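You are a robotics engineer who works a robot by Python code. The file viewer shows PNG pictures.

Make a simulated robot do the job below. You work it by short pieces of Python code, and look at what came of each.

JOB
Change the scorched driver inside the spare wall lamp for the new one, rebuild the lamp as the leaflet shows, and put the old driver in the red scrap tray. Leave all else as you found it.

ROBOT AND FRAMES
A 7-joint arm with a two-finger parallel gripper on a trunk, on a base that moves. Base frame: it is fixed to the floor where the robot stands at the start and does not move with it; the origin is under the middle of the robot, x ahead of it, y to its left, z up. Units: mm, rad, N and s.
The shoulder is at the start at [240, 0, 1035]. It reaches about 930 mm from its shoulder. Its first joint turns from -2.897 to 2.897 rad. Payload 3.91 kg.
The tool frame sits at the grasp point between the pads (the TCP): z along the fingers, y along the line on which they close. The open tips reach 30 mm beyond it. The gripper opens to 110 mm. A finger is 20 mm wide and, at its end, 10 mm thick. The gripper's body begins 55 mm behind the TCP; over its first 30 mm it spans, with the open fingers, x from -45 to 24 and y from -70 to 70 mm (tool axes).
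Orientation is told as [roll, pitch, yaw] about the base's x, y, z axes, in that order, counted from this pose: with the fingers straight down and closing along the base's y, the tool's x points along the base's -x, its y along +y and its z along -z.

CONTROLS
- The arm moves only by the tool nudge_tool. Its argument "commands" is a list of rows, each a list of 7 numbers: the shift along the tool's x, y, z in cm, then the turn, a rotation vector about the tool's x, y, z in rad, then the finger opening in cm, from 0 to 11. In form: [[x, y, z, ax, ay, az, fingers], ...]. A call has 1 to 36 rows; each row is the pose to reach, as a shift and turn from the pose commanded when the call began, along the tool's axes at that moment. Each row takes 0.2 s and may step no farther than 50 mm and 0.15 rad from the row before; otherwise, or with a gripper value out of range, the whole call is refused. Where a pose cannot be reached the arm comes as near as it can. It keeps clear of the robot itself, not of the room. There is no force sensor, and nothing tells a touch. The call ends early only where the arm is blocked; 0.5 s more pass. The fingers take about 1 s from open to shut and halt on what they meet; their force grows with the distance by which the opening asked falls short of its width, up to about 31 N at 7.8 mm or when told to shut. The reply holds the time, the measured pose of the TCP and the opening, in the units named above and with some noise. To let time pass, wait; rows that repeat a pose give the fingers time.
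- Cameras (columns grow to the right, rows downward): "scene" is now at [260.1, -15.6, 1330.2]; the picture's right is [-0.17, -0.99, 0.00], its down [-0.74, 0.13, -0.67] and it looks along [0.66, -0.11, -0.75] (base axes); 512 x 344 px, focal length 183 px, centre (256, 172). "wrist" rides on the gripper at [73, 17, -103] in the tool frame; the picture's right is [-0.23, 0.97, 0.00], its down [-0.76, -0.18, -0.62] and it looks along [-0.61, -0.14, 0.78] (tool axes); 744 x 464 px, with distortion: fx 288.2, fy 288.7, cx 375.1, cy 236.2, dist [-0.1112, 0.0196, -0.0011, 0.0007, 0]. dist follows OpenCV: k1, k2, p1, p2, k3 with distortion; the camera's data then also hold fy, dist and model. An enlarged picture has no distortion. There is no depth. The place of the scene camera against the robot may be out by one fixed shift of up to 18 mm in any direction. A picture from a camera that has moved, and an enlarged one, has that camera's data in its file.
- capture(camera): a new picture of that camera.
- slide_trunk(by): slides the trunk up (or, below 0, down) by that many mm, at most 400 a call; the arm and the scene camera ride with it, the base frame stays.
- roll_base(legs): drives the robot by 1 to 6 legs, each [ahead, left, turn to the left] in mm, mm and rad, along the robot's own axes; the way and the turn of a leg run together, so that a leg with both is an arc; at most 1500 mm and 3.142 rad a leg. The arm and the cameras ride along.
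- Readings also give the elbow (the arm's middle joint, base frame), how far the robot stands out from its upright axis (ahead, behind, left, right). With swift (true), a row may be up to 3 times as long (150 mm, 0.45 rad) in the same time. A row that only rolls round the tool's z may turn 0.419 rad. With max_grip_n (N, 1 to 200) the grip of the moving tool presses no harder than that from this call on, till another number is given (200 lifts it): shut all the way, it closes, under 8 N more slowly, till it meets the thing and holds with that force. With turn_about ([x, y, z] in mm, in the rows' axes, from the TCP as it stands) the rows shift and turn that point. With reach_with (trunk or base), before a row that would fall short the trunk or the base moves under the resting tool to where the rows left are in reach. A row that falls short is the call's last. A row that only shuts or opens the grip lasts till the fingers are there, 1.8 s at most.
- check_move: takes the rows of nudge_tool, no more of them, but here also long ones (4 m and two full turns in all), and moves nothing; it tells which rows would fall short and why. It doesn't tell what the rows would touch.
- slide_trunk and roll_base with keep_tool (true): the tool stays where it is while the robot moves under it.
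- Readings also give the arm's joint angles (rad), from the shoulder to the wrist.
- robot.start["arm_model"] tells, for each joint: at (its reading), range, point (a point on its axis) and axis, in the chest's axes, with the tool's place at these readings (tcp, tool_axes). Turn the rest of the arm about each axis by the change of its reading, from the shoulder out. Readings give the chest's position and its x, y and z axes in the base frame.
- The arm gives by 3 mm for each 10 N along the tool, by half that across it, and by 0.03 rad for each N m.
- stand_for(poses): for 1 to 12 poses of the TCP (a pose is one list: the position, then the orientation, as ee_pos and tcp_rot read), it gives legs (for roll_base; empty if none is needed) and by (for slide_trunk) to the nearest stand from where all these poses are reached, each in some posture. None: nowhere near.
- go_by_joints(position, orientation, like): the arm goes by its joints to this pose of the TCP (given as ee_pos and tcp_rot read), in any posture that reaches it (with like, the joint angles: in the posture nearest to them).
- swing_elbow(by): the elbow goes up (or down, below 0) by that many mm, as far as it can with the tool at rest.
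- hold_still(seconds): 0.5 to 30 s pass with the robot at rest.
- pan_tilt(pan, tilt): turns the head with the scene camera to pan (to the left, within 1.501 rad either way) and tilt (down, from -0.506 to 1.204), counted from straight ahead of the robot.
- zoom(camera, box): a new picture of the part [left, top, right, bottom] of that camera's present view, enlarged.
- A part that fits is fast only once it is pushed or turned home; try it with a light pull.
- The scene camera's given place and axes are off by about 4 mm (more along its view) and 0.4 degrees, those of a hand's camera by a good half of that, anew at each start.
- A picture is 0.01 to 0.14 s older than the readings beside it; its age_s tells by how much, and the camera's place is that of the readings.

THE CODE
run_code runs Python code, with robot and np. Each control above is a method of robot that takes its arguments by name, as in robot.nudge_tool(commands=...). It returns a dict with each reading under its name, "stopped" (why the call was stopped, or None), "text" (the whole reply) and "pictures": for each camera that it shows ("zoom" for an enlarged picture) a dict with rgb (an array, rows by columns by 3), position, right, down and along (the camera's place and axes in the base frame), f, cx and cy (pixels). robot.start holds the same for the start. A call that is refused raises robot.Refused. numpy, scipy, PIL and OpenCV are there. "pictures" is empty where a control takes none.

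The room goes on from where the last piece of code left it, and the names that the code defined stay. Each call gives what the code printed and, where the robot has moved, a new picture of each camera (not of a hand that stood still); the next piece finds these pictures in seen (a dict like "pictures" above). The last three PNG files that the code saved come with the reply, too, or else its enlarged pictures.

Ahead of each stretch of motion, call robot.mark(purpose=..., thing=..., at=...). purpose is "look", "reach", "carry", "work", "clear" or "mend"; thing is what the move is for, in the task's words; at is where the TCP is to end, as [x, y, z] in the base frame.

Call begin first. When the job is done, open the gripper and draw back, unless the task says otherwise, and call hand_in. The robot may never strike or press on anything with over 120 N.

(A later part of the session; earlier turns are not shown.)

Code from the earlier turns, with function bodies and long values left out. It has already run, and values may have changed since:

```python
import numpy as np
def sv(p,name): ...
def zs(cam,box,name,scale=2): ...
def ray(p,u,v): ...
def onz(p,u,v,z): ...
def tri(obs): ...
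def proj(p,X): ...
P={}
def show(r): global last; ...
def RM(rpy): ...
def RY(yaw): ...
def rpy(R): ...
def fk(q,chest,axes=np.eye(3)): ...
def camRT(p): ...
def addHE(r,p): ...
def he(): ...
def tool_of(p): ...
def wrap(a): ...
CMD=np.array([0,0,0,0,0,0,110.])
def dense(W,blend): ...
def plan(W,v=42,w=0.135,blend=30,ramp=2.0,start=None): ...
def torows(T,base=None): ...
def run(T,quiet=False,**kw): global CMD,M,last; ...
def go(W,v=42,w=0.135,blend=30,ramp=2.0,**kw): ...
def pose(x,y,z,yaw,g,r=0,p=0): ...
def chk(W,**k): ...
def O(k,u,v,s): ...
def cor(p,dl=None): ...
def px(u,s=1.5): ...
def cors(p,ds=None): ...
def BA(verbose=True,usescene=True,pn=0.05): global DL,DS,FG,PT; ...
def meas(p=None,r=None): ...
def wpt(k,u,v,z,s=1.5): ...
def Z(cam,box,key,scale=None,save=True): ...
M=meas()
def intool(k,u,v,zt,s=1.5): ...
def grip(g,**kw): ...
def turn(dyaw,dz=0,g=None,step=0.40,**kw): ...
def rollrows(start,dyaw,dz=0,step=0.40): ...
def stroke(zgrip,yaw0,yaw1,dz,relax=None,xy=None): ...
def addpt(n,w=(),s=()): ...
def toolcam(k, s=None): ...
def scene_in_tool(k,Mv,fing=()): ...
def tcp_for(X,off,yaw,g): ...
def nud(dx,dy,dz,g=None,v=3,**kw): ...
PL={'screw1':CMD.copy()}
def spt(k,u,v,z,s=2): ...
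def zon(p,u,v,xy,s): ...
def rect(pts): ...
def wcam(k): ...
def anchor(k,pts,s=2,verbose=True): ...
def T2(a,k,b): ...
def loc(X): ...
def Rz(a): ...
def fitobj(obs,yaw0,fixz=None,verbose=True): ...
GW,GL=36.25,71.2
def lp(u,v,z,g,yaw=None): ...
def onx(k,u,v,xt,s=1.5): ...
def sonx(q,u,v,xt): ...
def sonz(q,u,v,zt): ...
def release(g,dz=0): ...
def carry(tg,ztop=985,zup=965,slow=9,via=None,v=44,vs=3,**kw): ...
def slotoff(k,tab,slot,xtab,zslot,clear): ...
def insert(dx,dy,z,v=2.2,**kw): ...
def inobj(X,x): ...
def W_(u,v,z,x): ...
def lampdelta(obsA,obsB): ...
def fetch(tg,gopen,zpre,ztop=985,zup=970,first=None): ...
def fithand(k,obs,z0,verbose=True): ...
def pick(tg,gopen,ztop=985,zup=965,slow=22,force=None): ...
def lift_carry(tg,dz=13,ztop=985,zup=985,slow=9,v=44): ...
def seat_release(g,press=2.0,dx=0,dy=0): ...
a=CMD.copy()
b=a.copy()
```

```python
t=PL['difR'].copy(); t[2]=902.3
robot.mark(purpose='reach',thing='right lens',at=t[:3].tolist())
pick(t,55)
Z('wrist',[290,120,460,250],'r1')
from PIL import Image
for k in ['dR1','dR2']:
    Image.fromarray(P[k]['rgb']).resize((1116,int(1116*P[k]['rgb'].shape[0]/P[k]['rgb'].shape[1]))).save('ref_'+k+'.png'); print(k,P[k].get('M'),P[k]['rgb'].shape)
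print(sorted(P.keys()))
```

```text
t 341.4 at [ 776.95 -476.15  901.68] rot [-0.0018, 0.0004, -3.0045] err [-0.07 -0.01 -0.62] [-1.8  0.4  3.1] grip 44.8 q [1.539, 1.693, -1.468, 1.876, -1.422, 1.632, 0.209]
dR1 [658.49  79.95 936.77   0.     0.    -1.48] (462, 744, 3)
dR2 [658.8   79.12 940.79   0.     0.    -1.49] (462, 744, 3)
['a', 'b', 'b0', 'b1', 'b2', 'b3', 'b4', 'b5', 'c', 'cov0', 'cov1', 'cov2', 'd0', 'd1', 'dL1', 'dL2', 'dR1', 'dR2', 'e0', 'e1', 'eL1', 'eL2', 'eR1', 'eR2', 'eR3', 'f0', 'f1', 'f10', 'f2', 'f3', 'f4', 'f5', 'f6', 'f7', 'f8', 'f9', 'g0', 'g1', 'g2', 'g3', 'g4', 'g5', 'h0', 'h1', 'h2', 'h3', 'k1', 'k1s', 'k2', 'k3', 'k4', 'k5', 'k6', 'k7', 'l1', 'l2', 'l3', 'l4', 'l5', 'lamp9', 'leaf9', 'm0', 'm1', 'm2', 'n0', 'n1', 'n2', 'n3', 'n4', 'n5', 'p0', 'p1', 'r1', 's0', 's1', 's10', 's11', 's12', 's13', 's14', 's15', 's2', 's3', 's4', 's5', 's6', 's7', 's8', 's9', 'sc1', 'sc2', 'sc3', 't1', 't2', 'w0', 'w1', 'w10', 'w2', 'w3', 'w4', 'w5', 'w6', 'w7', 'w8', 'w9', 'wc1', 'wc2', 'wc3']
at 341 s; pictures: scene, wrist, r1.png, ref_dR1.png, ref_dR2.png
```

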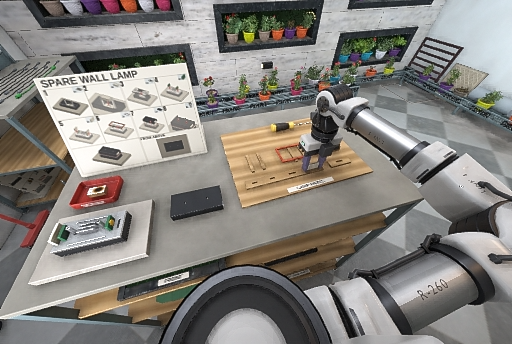

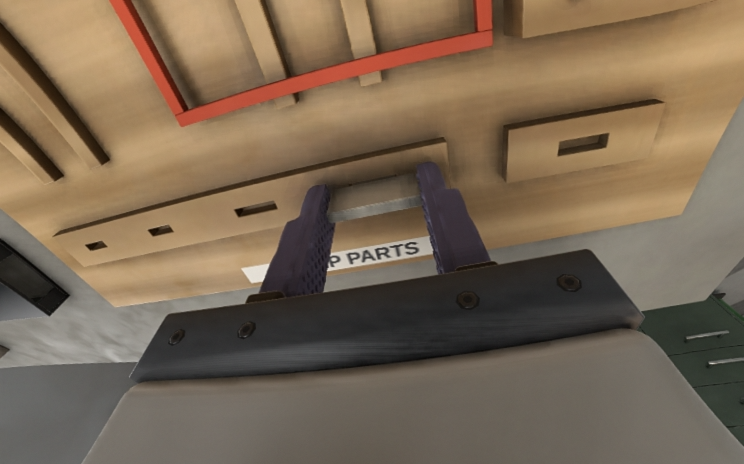

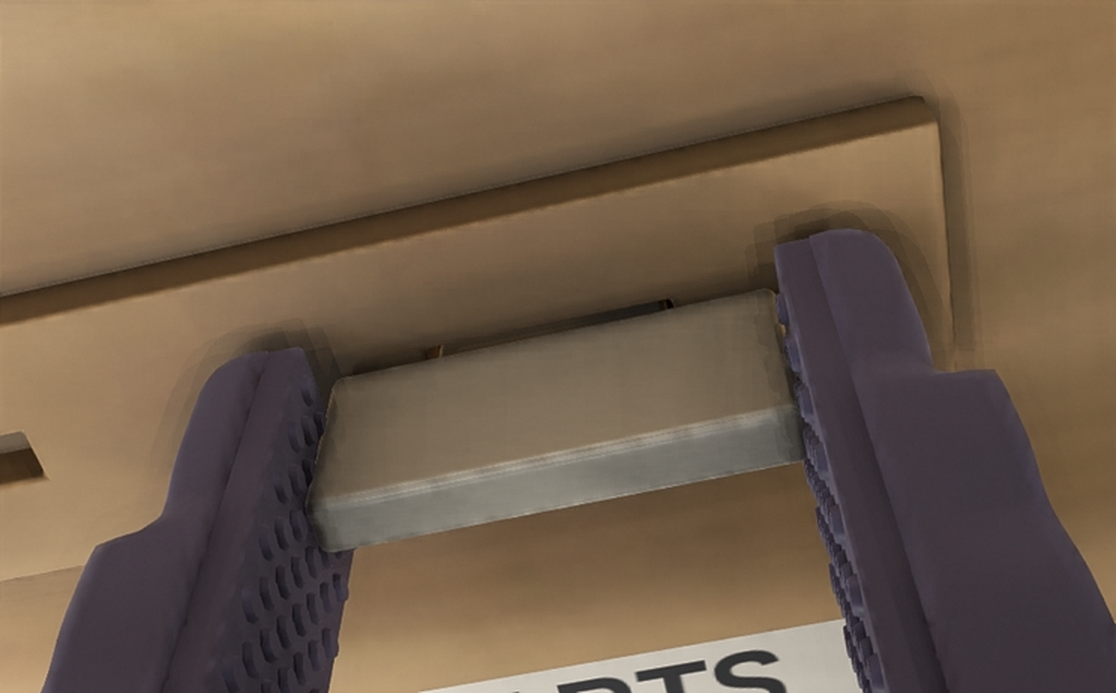

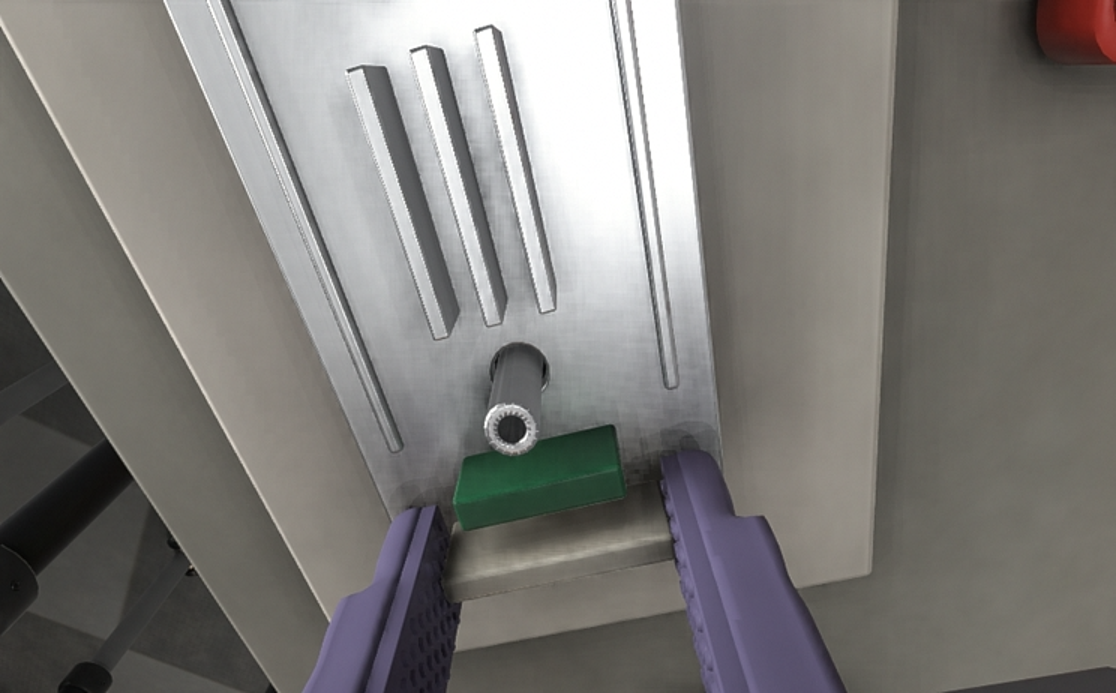

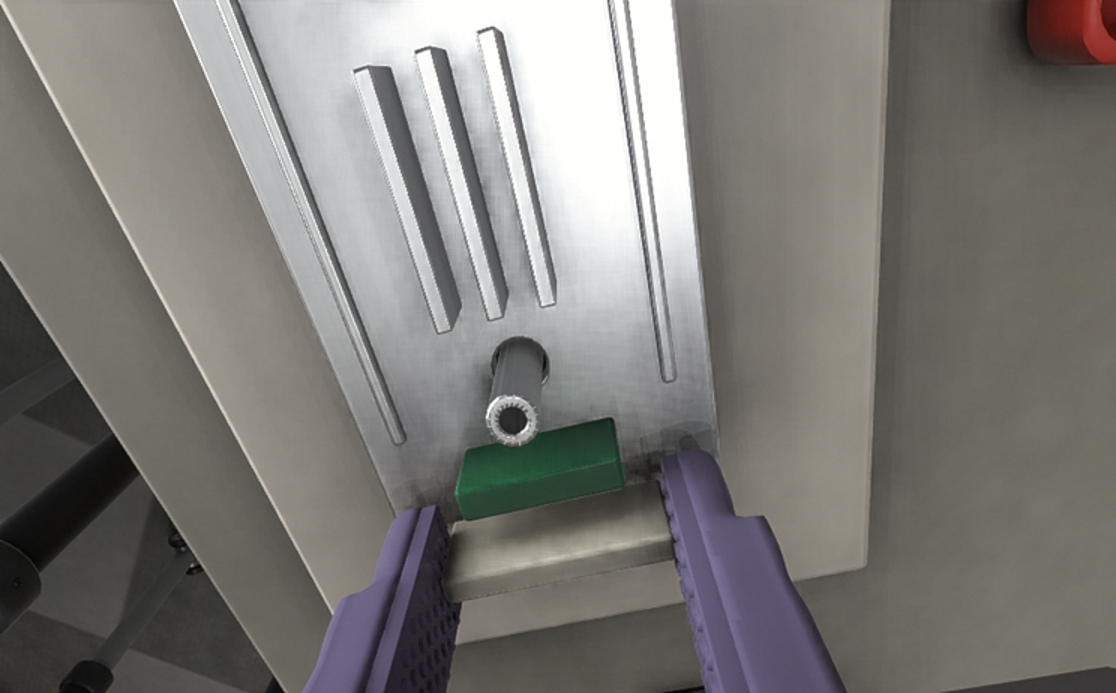

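```python
for uv in [(308,506),(797,404),(329,552),(803,461)]: print(intool('r1',*uv,11.8))
for uv in [(338,379),(773,289)]: print(intool('r1',*uv,34.7))
t=pose(658.2,79.9,943.0,-1.4833,0)
robot.mark(purpose='carry',thing='right lens',at=[658.2,79.8,936.8])
lift_carry(t,dz=10,ztop=990,zup=990,slow=20)
Z('wrist',[260,0,490,260],'r2')
Z('wrist',[325,140,425,215],'r3')
```

```text
[  3.16 -21.77  11.8 ]
[ 3.79 22.96 11.8 ]
[ -2.18 -21.55  11.8 ]
[-2.12 22.73 11.8 ]
[  3.35 -21.65  34.7 ]
[ 3.32 23.34 34.7 ]
t 347.1 at [657.58  79.74 942.82] rot [-0.0009, -0.0037, -1.4872] err [-0.62 -0.16 -0.18] [-0.9 -3.7 -3.9] grip 44.8 q [0.293, 1.862, -1.407, 2.105, -1.236, 1.562, 0.178]
at 347 s; pictures: scene, wrist, r2.png, r3.png
```

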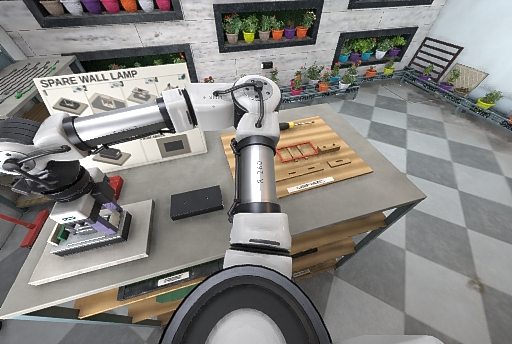

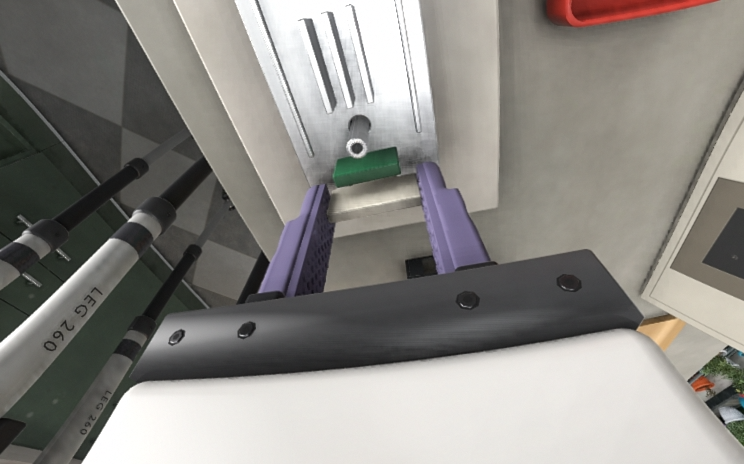

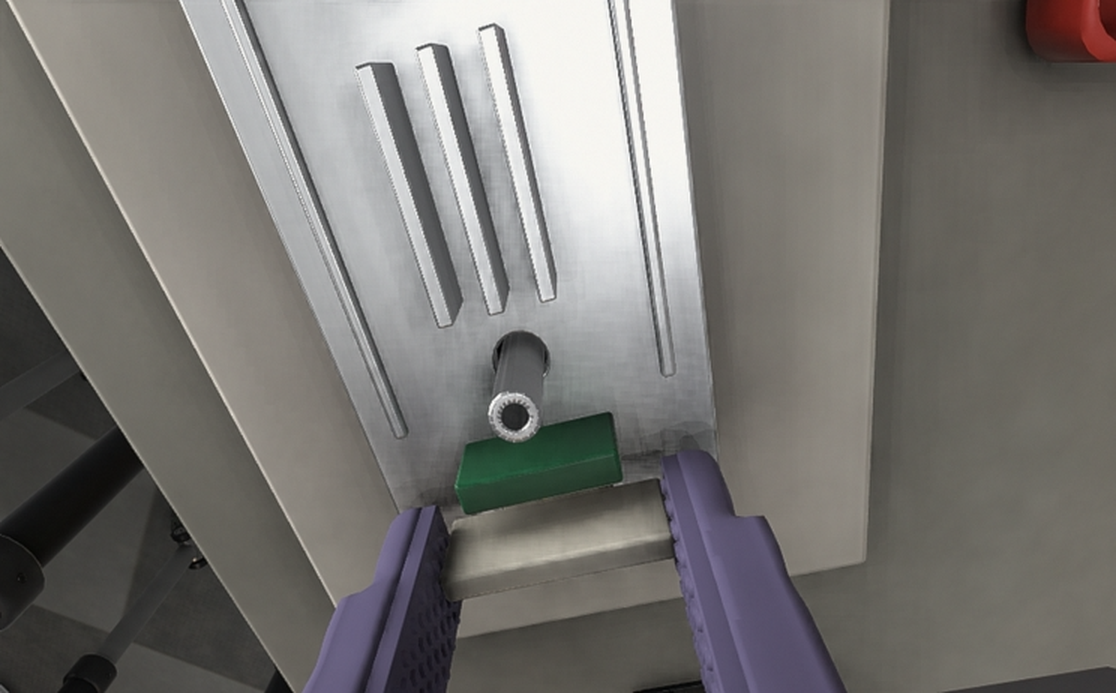

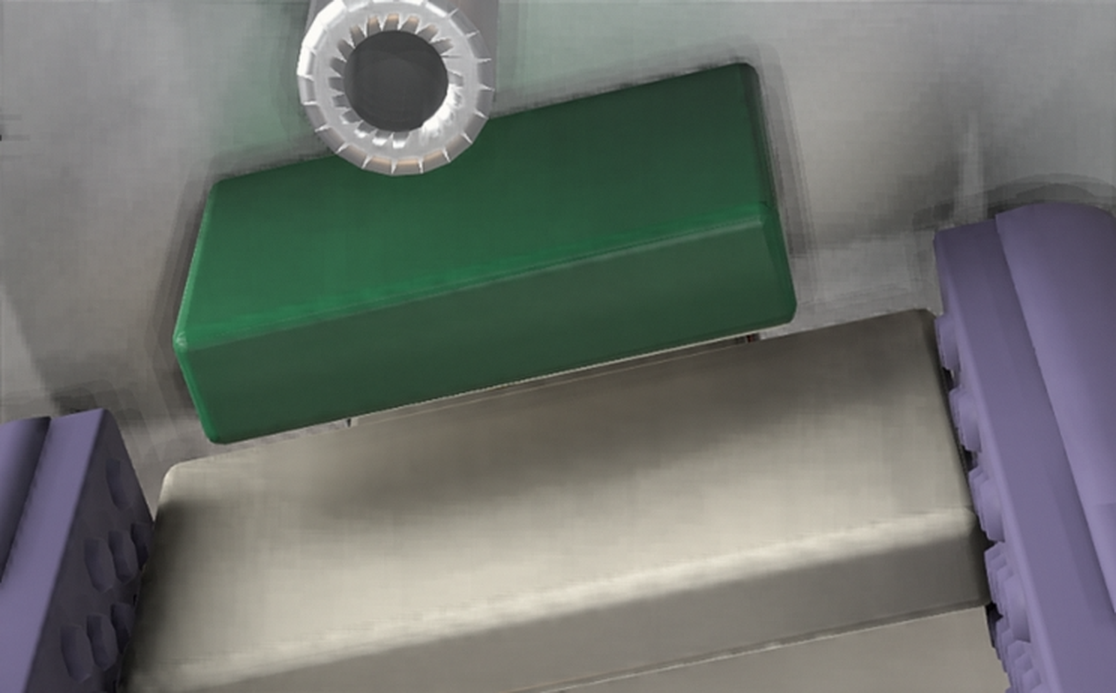

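```python
import cv2
def gray(k,s=1.5):
    g=cv2.cvtColor(P[k]['rgb'],cv2.COLOR_RGB2GRAY); return cv2.resize(g,None,fx=s,fy=s,interpolation=cv2.INTER_CUBIC).astype(np.float32)
def match(k0,k1,uv,h=18,R=30):
    a=gray(k0); b=gray(k1); u,v=map(int,uv)
    T=a[max(v-h,0):v+h,u-h:u+h]; v0=max(v-h-R,0); u0=max(u-h-R,0); S=b[v0:v+h+R,u0:u+h+R]
    r=cv2.matchTemplate(S,T,cv2.TM_CCOEFF_NORMED); _,mx,_,(x,y)=cv2.minMaxLoc(r)
    def sub(a,b,c): return 0.5*(a-c)/(a-2*b+c)
    dx=sub(*r[y,x-1:x+2]) if 0<x<r.shape[1]-1 else 0; dy=sub(*r[y-1:y+2,x]) if 0<y<r.shape[0]-1 else 0
    return (u0+x+dx+h, v0+y+dy+(v-max(v-h,0))),mx
feats={'ribL':((396,447),905),'ribR':((670,384),905),'fin1':((441,334),915),'fin3':((546,309),915),'fin1f':((360,70),915),'fin3f':((487,30),915),'post':((511,428),928.4),'brdR':((612,428),902.5),'brdL':((463,460),902.5)}
from scipy.optimize import least_squares
for k in ['dR2','r2']:
    obs=[]
    for n,(uv,z) in feats.items():
        uv2,mx=match('dR1',k,uv,h=(28 if n=='post' else 16))
        a=intool('dR1',*uv,P['dR1']['M'][2]-z); b=intool(k,*uv2,P[k]['M'][2]-z)
        print(k,n,np.round(uv2,1),round(mx,2),a.round(2),(b-a).round(2)); obs.append((a,uv2))
    def f(x):
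        out=[]
        for a,uv2 in obs:
            X=a+x[:3]+np.cross([0,0,x[3]],a); out+=list((intool(k,*uv2,X[2])-X)[:2])
        return out
    s=least_squares(f,[0,0,4,0]); print(s.x,np.round(s.fun,2))
for k in ['dR1','r2']:
    print(k,match('dR1',k,(462,524),h=10,R=8),match('dR1',k,(654,484),h=8,R=8))
```

```text
dR2 ribL [399.  439.2] 0.96 [ 23.22 -27.11  31.77] [-0.05 -0.14  4.02]
dR2 ribR [667.4 377.1] 0.92 [23.44 27.74 31.77] [-0.07 -0.02  4.02]
dR2 fin1 [443.9 327.6] 0.95 [44.01 -9.13 21.77] [-0.06 -0.06  4.02]
dR2 fin3 [546.2 302.9] 0.96 [43.86  8.86 21.77] [-0.02 -0.04  4.02]
dR2 fin1f [366.1  70.3] 0.98 [79.21 -8.66 21.77] [-0.01 -0.05  4.02]
dR2 fin3f [488.9  31.6] 0.97 [79.29  9.42 21.77] [-0.01 -0.07  4.02]
dR2 post [512.2 419.3] 0.96 [30.82  0.09  8.37] [-0.14 -0.06  4.02]
dR2 brdR [611. 421.] 0.99 [16.39 15.51 34.27] [-0.17 -0.01  4.02]
dR2 brdL [465.1 452.3] 0.98 [ 16.54 -15.56  34.27] [-0.12 -0.03  4.02]
[-0.01 -0.02  3.79 -0.  ] [ 0.05 -0.04  0.03 -0.02  0.01  0.01  0.05 -0.01 -0.01  0.02 -0.01 -0.03 -0.04  0.   -0.07  0.02 -0.02  0.05]
r2 ribL [401.1 432.7] 0.95 [ 23.22 -27.11  31.77] [0.43 0.11 6.05]
r2 ribR [666.7 371.4] 0.9 [23.44 27.74 31.77] [0.34 0.14 6.05]
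r2 fin1 [445.2 321.7] 0.94 [44.01 -9.13 21.77] [0.36 0.04 6.05]
r2 fin3 [546.3 297.5] 0.91 [43.86  8.86 21.77] [0.35 0.03 6.05]
r2 fin1f [368.5  67. ] 0.98 [79.21 -8.66 21.77] [0.36 0.   6.05]
r2 fin3f [490.1  28.6] 0.97 [79.29  9.42 21.77] [0.37 0.04 6.05]
r2 post [514.2 415.7] 0.93 [30.82  0.09  8.37] [-0.37  0.12  6.05]
r2 brdR [609.4 415.7] 0.99 [16.39 15.51 34.27] [ 0.2  -0.16  6.05]
r2 brdL [464.8 446.6] 0.98 [ 16.54 -15.56  34.27] [ 0.3  -0.19  6.05]
[0.34 0.01 5.72 0.  ] [ 0.17  0.18  0.15  0.07  0.08  0.04  0.09 -0.01 -0.01 -0.04  0.02 -0.05 -0.59  0.12  0.01 -0.18  0.07 -0.14]
dR1 ((np.float32(462.06018), np.float32(523.98157)), 1.0) ((np.float32(654.15814), np.float32(484.0045)), 1.0)
r2 ((np.float32(462.47623), np.float32(520.3142)), 0.3841894567012787) ((np.float32(655.0479), np.float32(487.29608)), 0.6024567484855652)
at 347 s; pictures: none, as the robot has not moved
```

```python
insert(0,0,939.8,v=1.5)
Z('wrist',[325,140,425,215],'r4')
```

```text
t 347.8 at [657.91  79.3  940.29] rot [-0.0015, -0.0028, -1.4869] err [-0.29 -0.6   0.49] [-1.5 -2.8 -3.6] grip 44.8 q [0.291, 1.861, -1.412, 2.107, -1.239, 1.559, 0.18]
at 348 s; pictures: scene, wrist, r4.png
```

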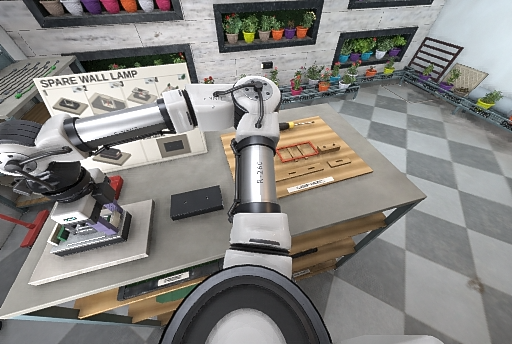

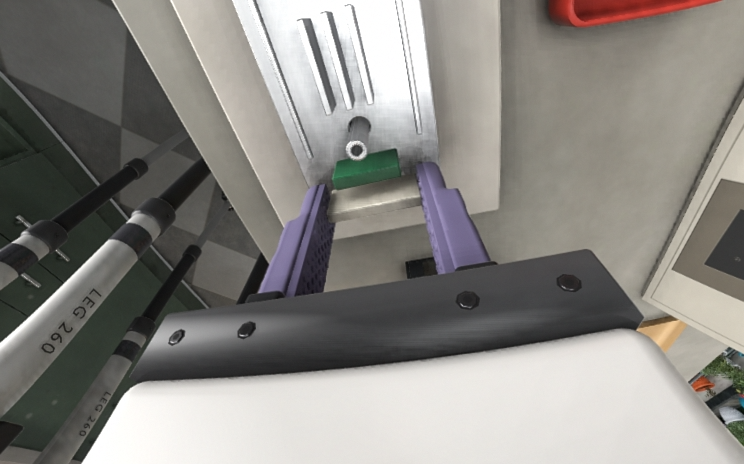

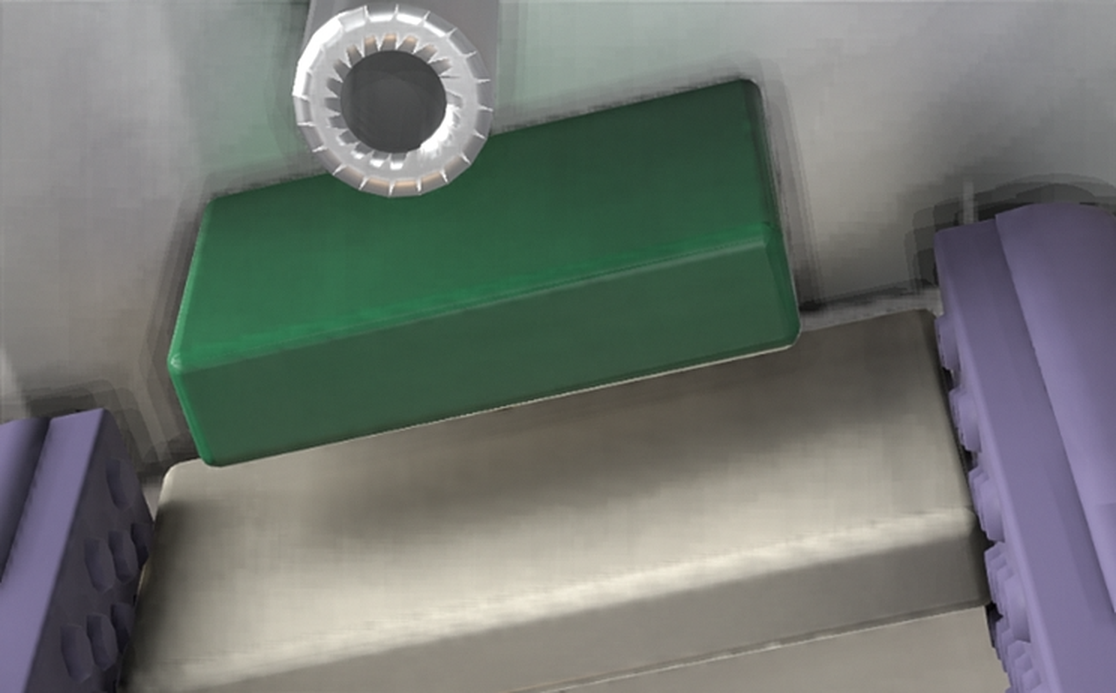

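```python
robot.mark(purpose='work',thing='right lens',at=[658.2,79.9,934.7])
a=CMD.copy(); a[2]=936.7; b=a.copy(); b[2]=934.7
run(list(plan([b],v=2.0,ramp=0))+[b])
Z('wrist',[260,0,490,260],'r5')
if M[2]<937.7:
    robot.mark(purpose='clear',thing='right lens',at=[658.2,79.9,964])
    c=a.copy(); c[6]=55; r=run([a,c]); 
    if r['grip_width']>53.5:
        t=CMD.copy(); t[2]=964; go([t],v=14,ramp=0)
        Z('scene',[45,205,141,270],'r6')
```

```text
t 348.7 at [659.18  80.31 937.03] rot [-0.0014, 0.0005, -1.486] err [0.98 0.41 2.33] [-1.4  0.5 -2.7] grip 44.8 q [0.291, 1.855, -1.421, 2.11, -1.25, 1.552, 0.182]
t 349.6 at [659.17  80.39 937.  ] rot [-0.0014, 0.0002, -1.486] err [0.97 0.49 0.3 ] [-1.4  0.2 -2.7] grip 55.0 q [0.291, 1.857, -1.419, 2.11, -1.248, 1.552, 0.182]
t 350.4 at [657.56  79.82 963.79] rot [0.0005, -0.0016, -1.4866] err [-0.64 -0.08 -0.21] [ 0.5 -1.6 -3.3] grip 55.0 q [0.295, 1.887, -1.365, 2.084, -1.196, 1.588, 0.169]
at 350 s; pictures: scene, wrist, r5.png, r6.png
```

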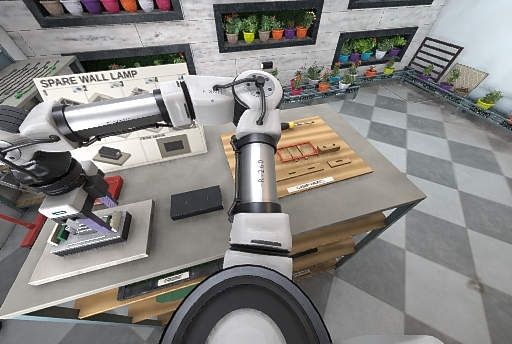

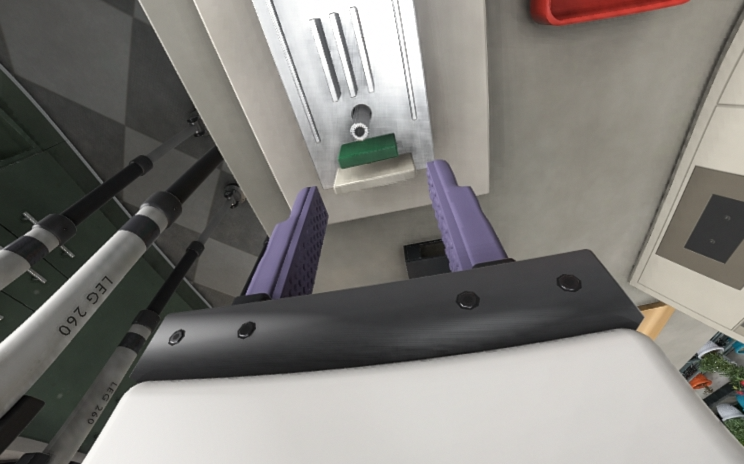

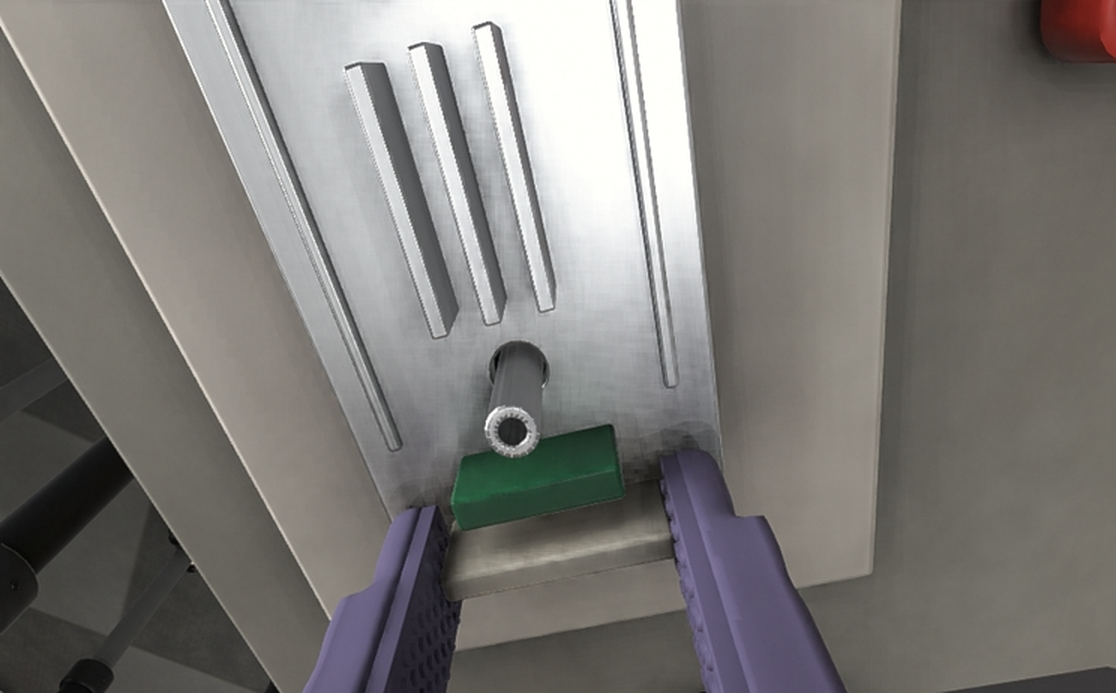

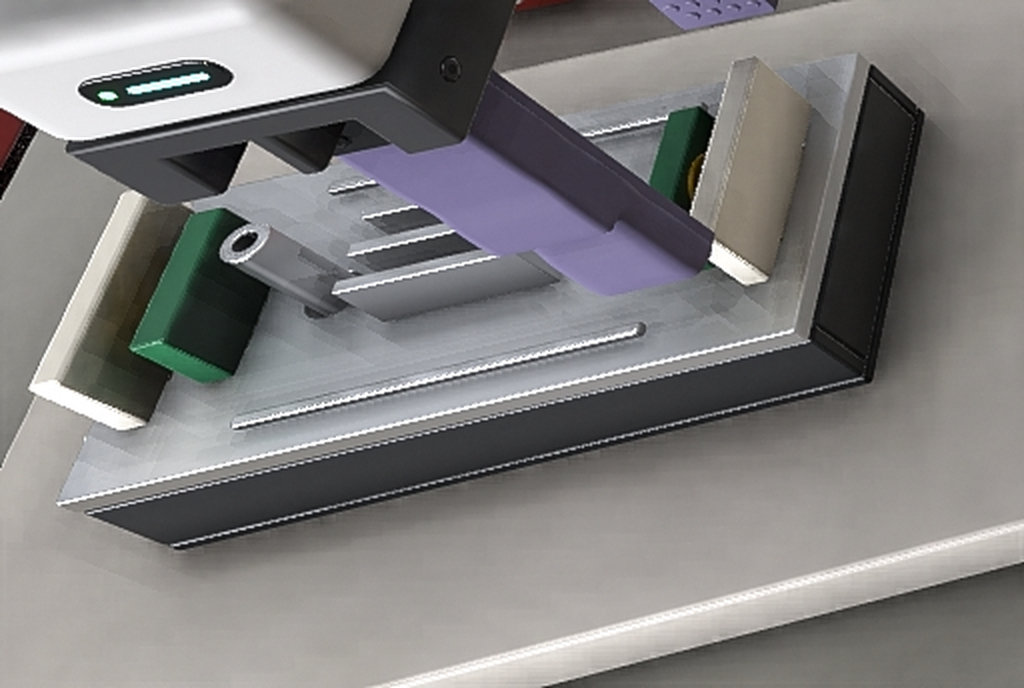

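```python
Z('scene',[268,132,332,175],'g6')
for k in ['g4','g5']:
    Image.fromarray(P[k]['rgb']).resize((1116,693)).save('ref_'+k+'.png'); print(k,P[k].get('M'),P[k]['rgb'].shape)
```

```text
g4 [653.09 141.74 933.85  -0.    -0.    -1.49] (462, 744, 3)
g5 [652.4  141.37 941.26   0.    -0.    -1.49] (462, 744, 3)
at 350 s; pictures: g6.png, ref_g4.png, ref_g5.png
```

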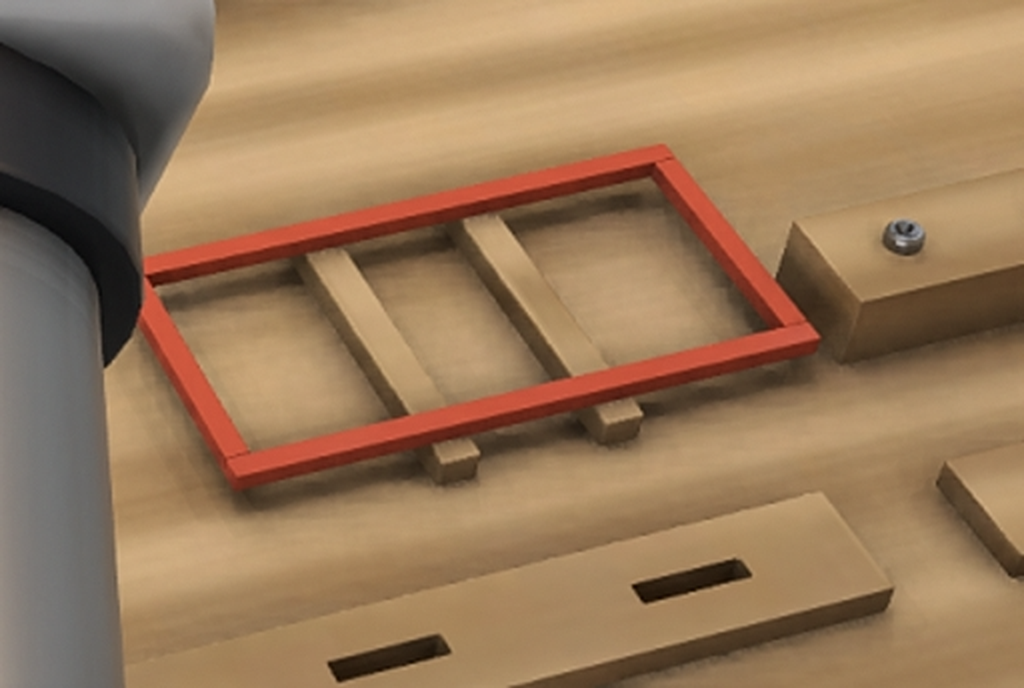

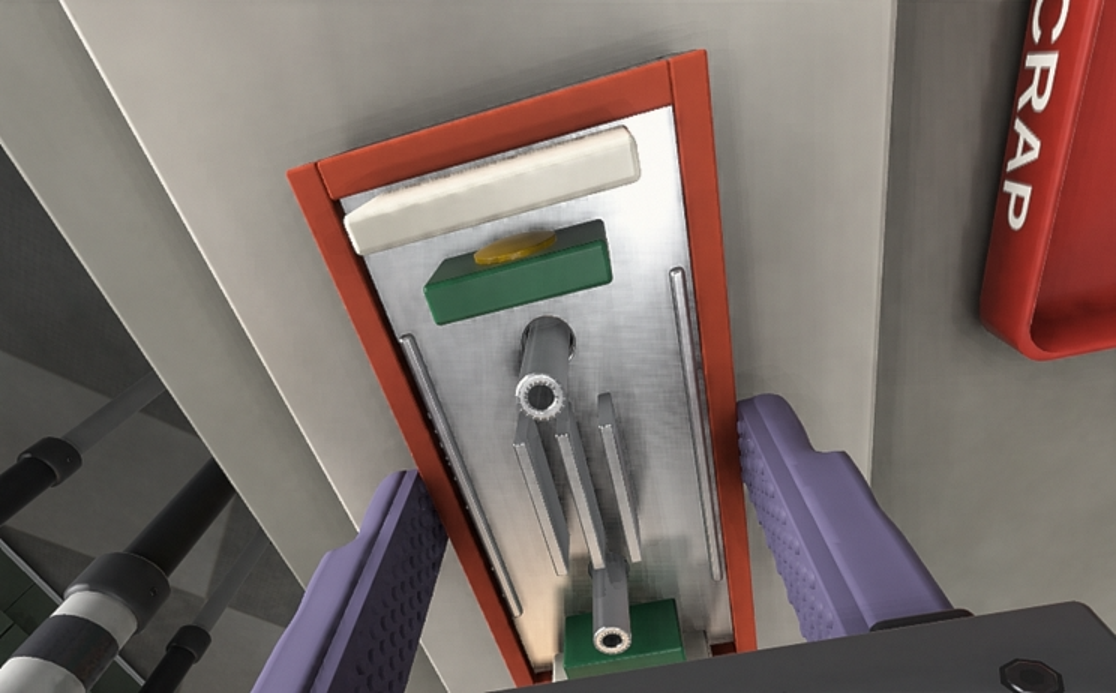

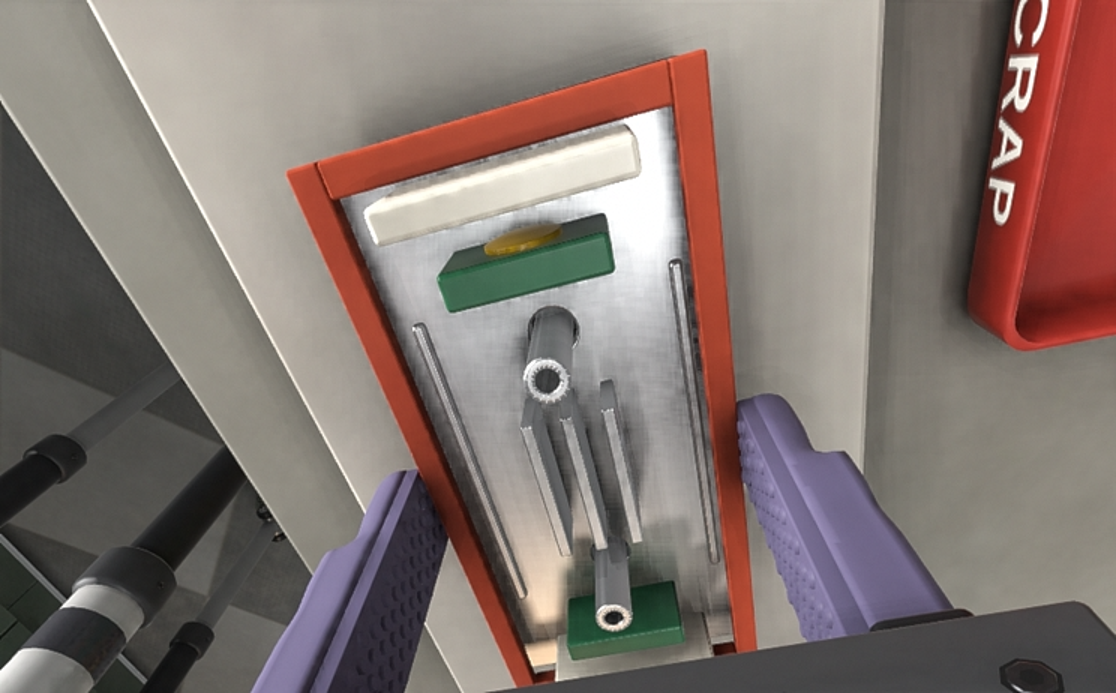

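```python
t=PL['gasket'].copy(); t[2]=897.4; t[6]=84
robot.mark(purpose='reach',thing='gasket',at=t[:3].tolist())
b=CMD.copy(); b[2]=985; up=t.copy(); up[2]=965; pre=t.copy(); pre[2]+=20
run(list(plan([b,up,pre],v=44,blend=[20,30],ramp=2.2))+list(plan([t],v=8,ramp=0,start=pre)))
Z('wrist',[230,0,500,290],'g7')
fithand('g4',[((287,172),(-GW,GL,0)),((706,49),(GW,GL,0)),((341,201),(-GW+6,GL-6,0)),((673,106),(GW-6,GL-6,0))],27)
```

```text
t 354.7 at [ 864.44 -454.4   896.33] rot [-0.0029, -0.002, -1.4379] err [-0.74 -1.07 -1.07] [-2.9 -2.  -1.1] grip 83.9 q [1.283, 1.676, -1.487, 1.627, -1.464, 1.651, -1.353]
in hand [-0.22  1.01 27.91] -0.0025 res 0.83
at 355 s; pictures: scene, wrist, g7.png
```

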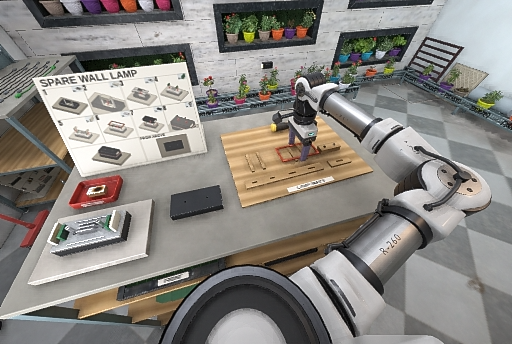

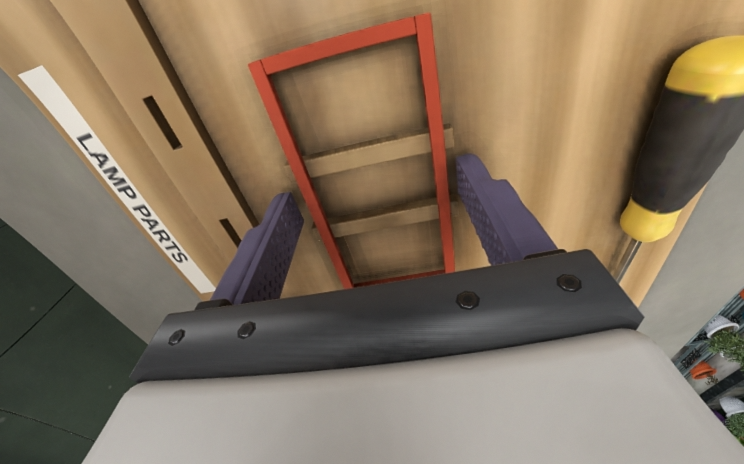

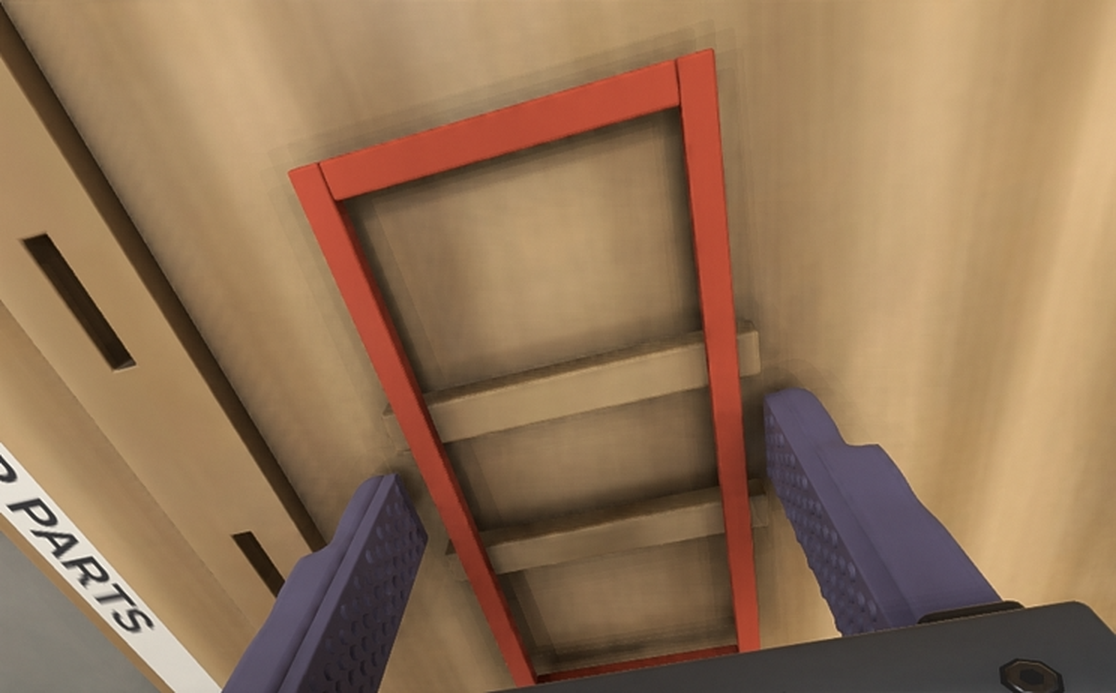

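```python
fithand('g7',[((288,173),(-GW,GL,0)),((713,48),(GW,GL,0)),((336,201),(-GW+6,GL-6.5,0)),((680,105),(GW-6,GL-6.5,0))],27)
fithand('g4',[((287,172),(-GW,GL,0)),((706,49),(GW,GL,0)),((334,200),(-GW+6,GL-6.5,0)),((673,106),(GW-6,GL-6.5,0))],27)
fithand('g7',[((288,173),(-GW,GL,0)),((713,48),(GW,GL,0)),((737,647),(GW-6,-GL+6.5,0)),((537,681),(-GW+6,-GL+6.5,0))],27)
```

```text
in hand [ 0.05  1.57 25.46] -0.0004 res 0.65
in hand [ 0.15  0.63 27.19] 0.0006 res 0.6
in hand [-0.17  1.4  26.88] -0.0005 res 0.67
at 355 s; pictures: none, as the robot has not moved
```

```python
a=CMD.copy(); a[:3]+=RY(a[5])@np.array([0,0.6,0])+[0,0,0.9]; c=a.copy(); c[6]=0
run([a,c],max_grip_n=14)
Z('wrist',[230,0,500,290],'g8')
```

```text
t 356.0 at [ 866.37 -453.66  897.7 ] rot [0.0001, -0.0046, -1.4378] err [ 0.59 -0.41 -0.6 ] [ 0.1 -4.6 -1. ] grip 72.5 q [1.281, 1.676, -1.485, 1.621, -1.464, 1.651, -1.354]
at 356 s; pictures: scene, wrist, g8.png
```

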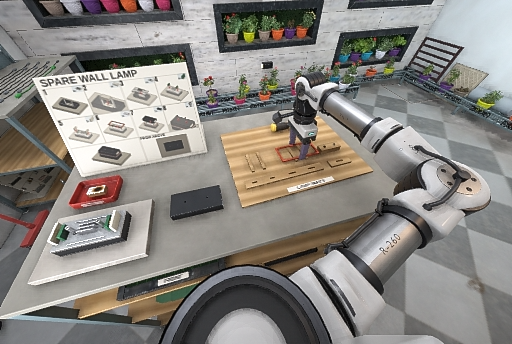

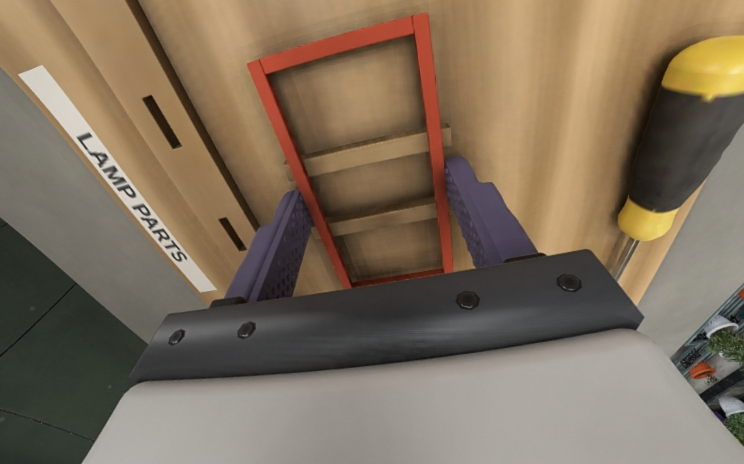

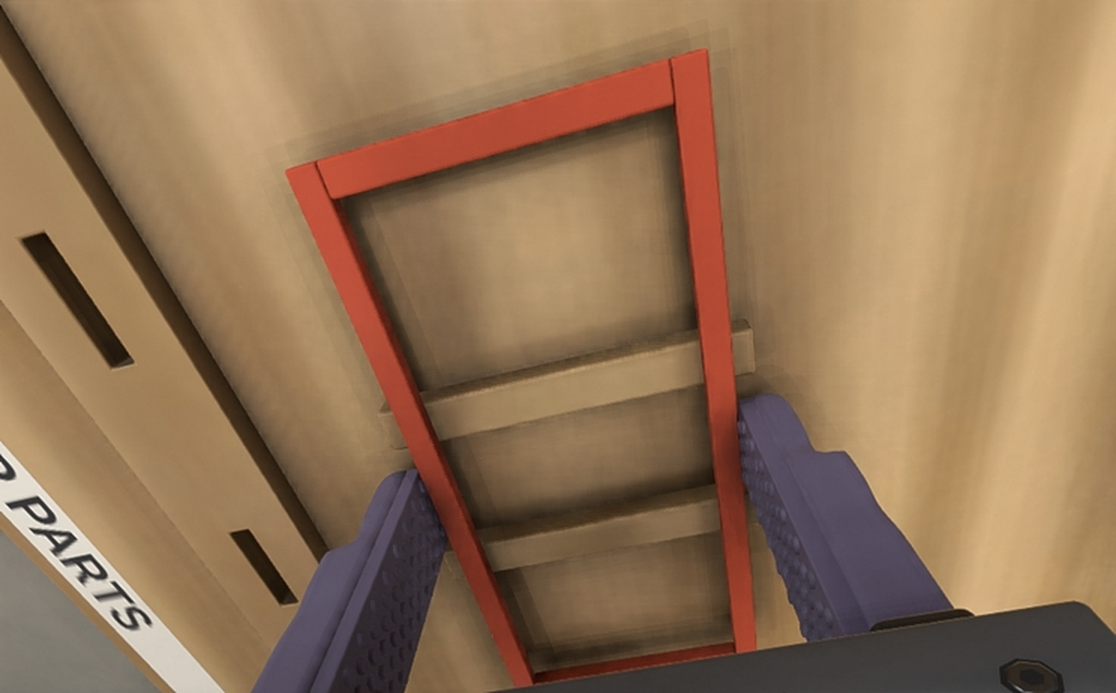

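```python
t=pose(652.6,141.7,959.0,-1.485,0)
robot.mark(purpose='carry',thing='gasket',at=[652.6,141.6,933.0])
lift_carry(t,dz=6,ztop=995,zup=995,slow=10,v=40)
Z('wrist',[230,0,500,290],'g9')
Z('scene',[45,205,141,270],'g10')
```

```text
t 361.7 at [653.15 141.22 958.58] rot [-0.0007, -0.0012, -1.4836] err [ 0.55 -0.48 -0.42] [-0.7 -1.2  1.4] grip 72.5 q [0.112, 1.908, -1.447, 1.946, -1.213, 1.559, 0.195]
at 362 s; pictures: scene, wrist, g9.png, g10.png
```

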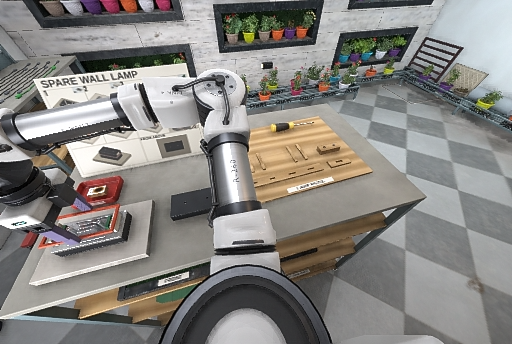

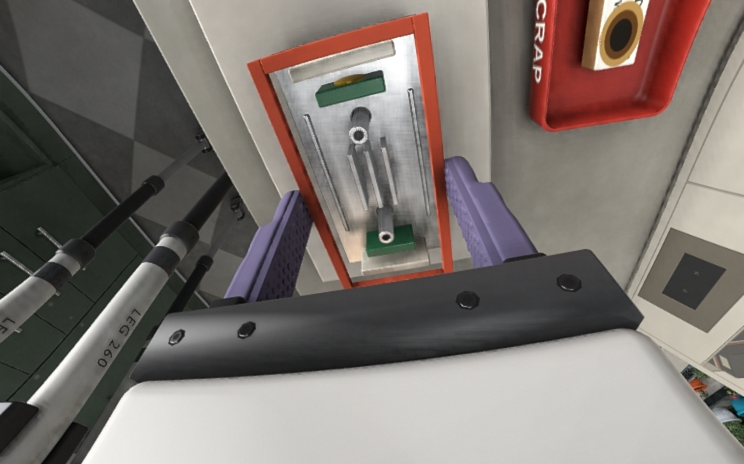

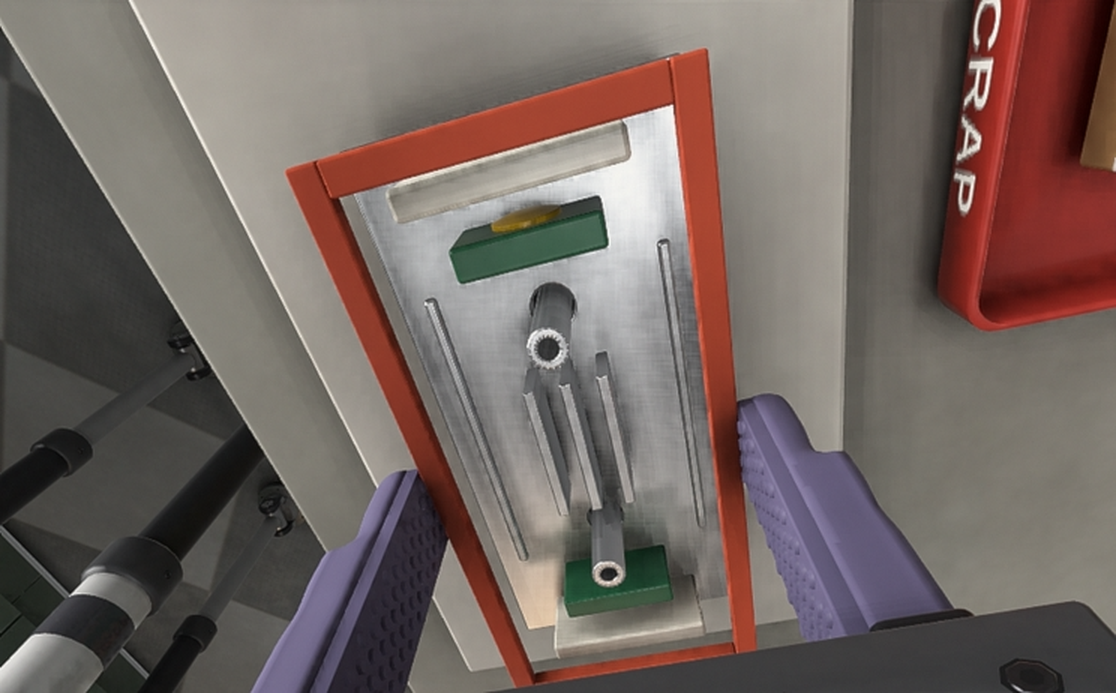

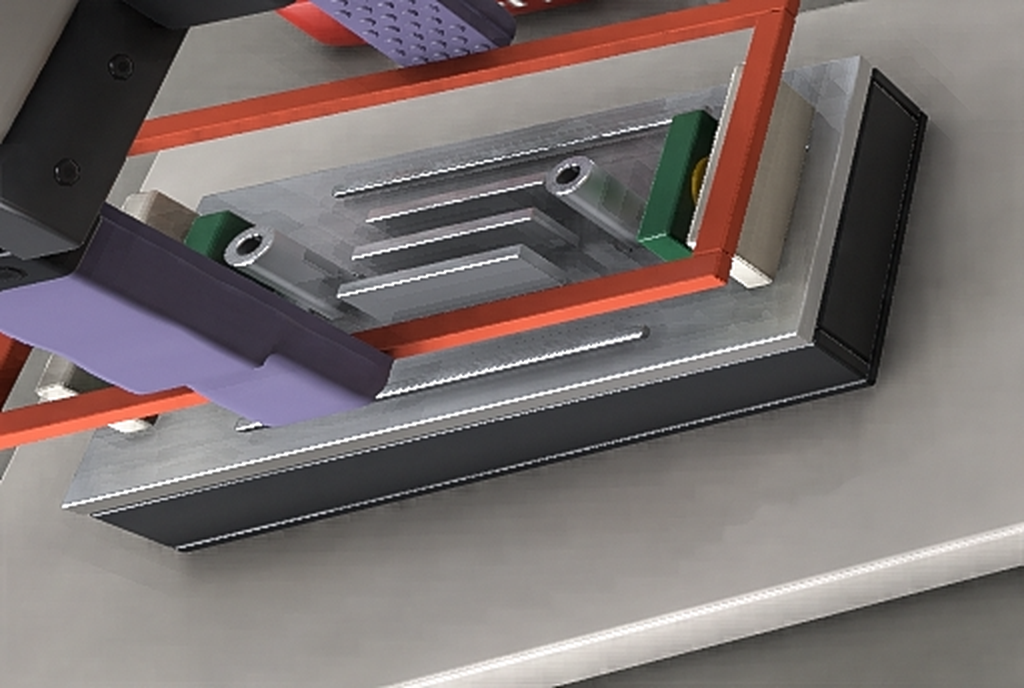

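```python
F={'g4':[(407,339),(677,272),(518,612),(717,578),(540,396),(612,639)],'g5':[(419,328),(675,263),(522,596),(715,561),(546,380),(614,616)],'g9':[(431,302),(664,243),(524,557),(701,523),(547,348),(609,573)]}
for k,L in F.items():
    X=np.array([intool(k,*uv,P[k]['M'][2]-z) for uv,z in zip(L,[905]*4+[928.4]*2)]); print(k,X[:,:2].round(2).tolist(),X[:4].mean(0),X[4:].mean(0))
fithand('g9',[((286,171),(-GW,GL,0)),((708,48),(GW,GL,0)),((333,199),(-GW+6,GL-6.5,0)),((674,103),(GW-6,GL-6.5,0))],27)
Z('wrist',[275,20,415,105],'g11')
Z('wrist',[340,230,460,300],'g12')
```

```text
g4 [[39.1, -27.25], [39.33, 28.27], [-38.16, -26.87], [-38.31, 28.38], [30.49, -0.05], [-31.5, 0.43]] [ 0.49  0.63 28.85] [-0.51  0.19  5.45]
g5 [[38.78, -26.4], [39.19, 28.69], [-38.76, -26.5], [-38.45, 29.02], [30.32, 0.63], [-31.1, 1.26]] [ 0.19  1.2  36.26] [-0.39  0.94 12.86]
g9 [[39.47, -26.94], [39.58, 28.22], [-37.66, -26.96], [-37.26, 27.78], [30.47, -0.01], [-31.25, 0.49]] [ 1.03  0.52 53.58] [-0.39  0.24 30.18]
in hand [ 0.34  0.8  26.56] 0.0006 res 0.79
at 362 s; pictures: g11.png, g12.png
```

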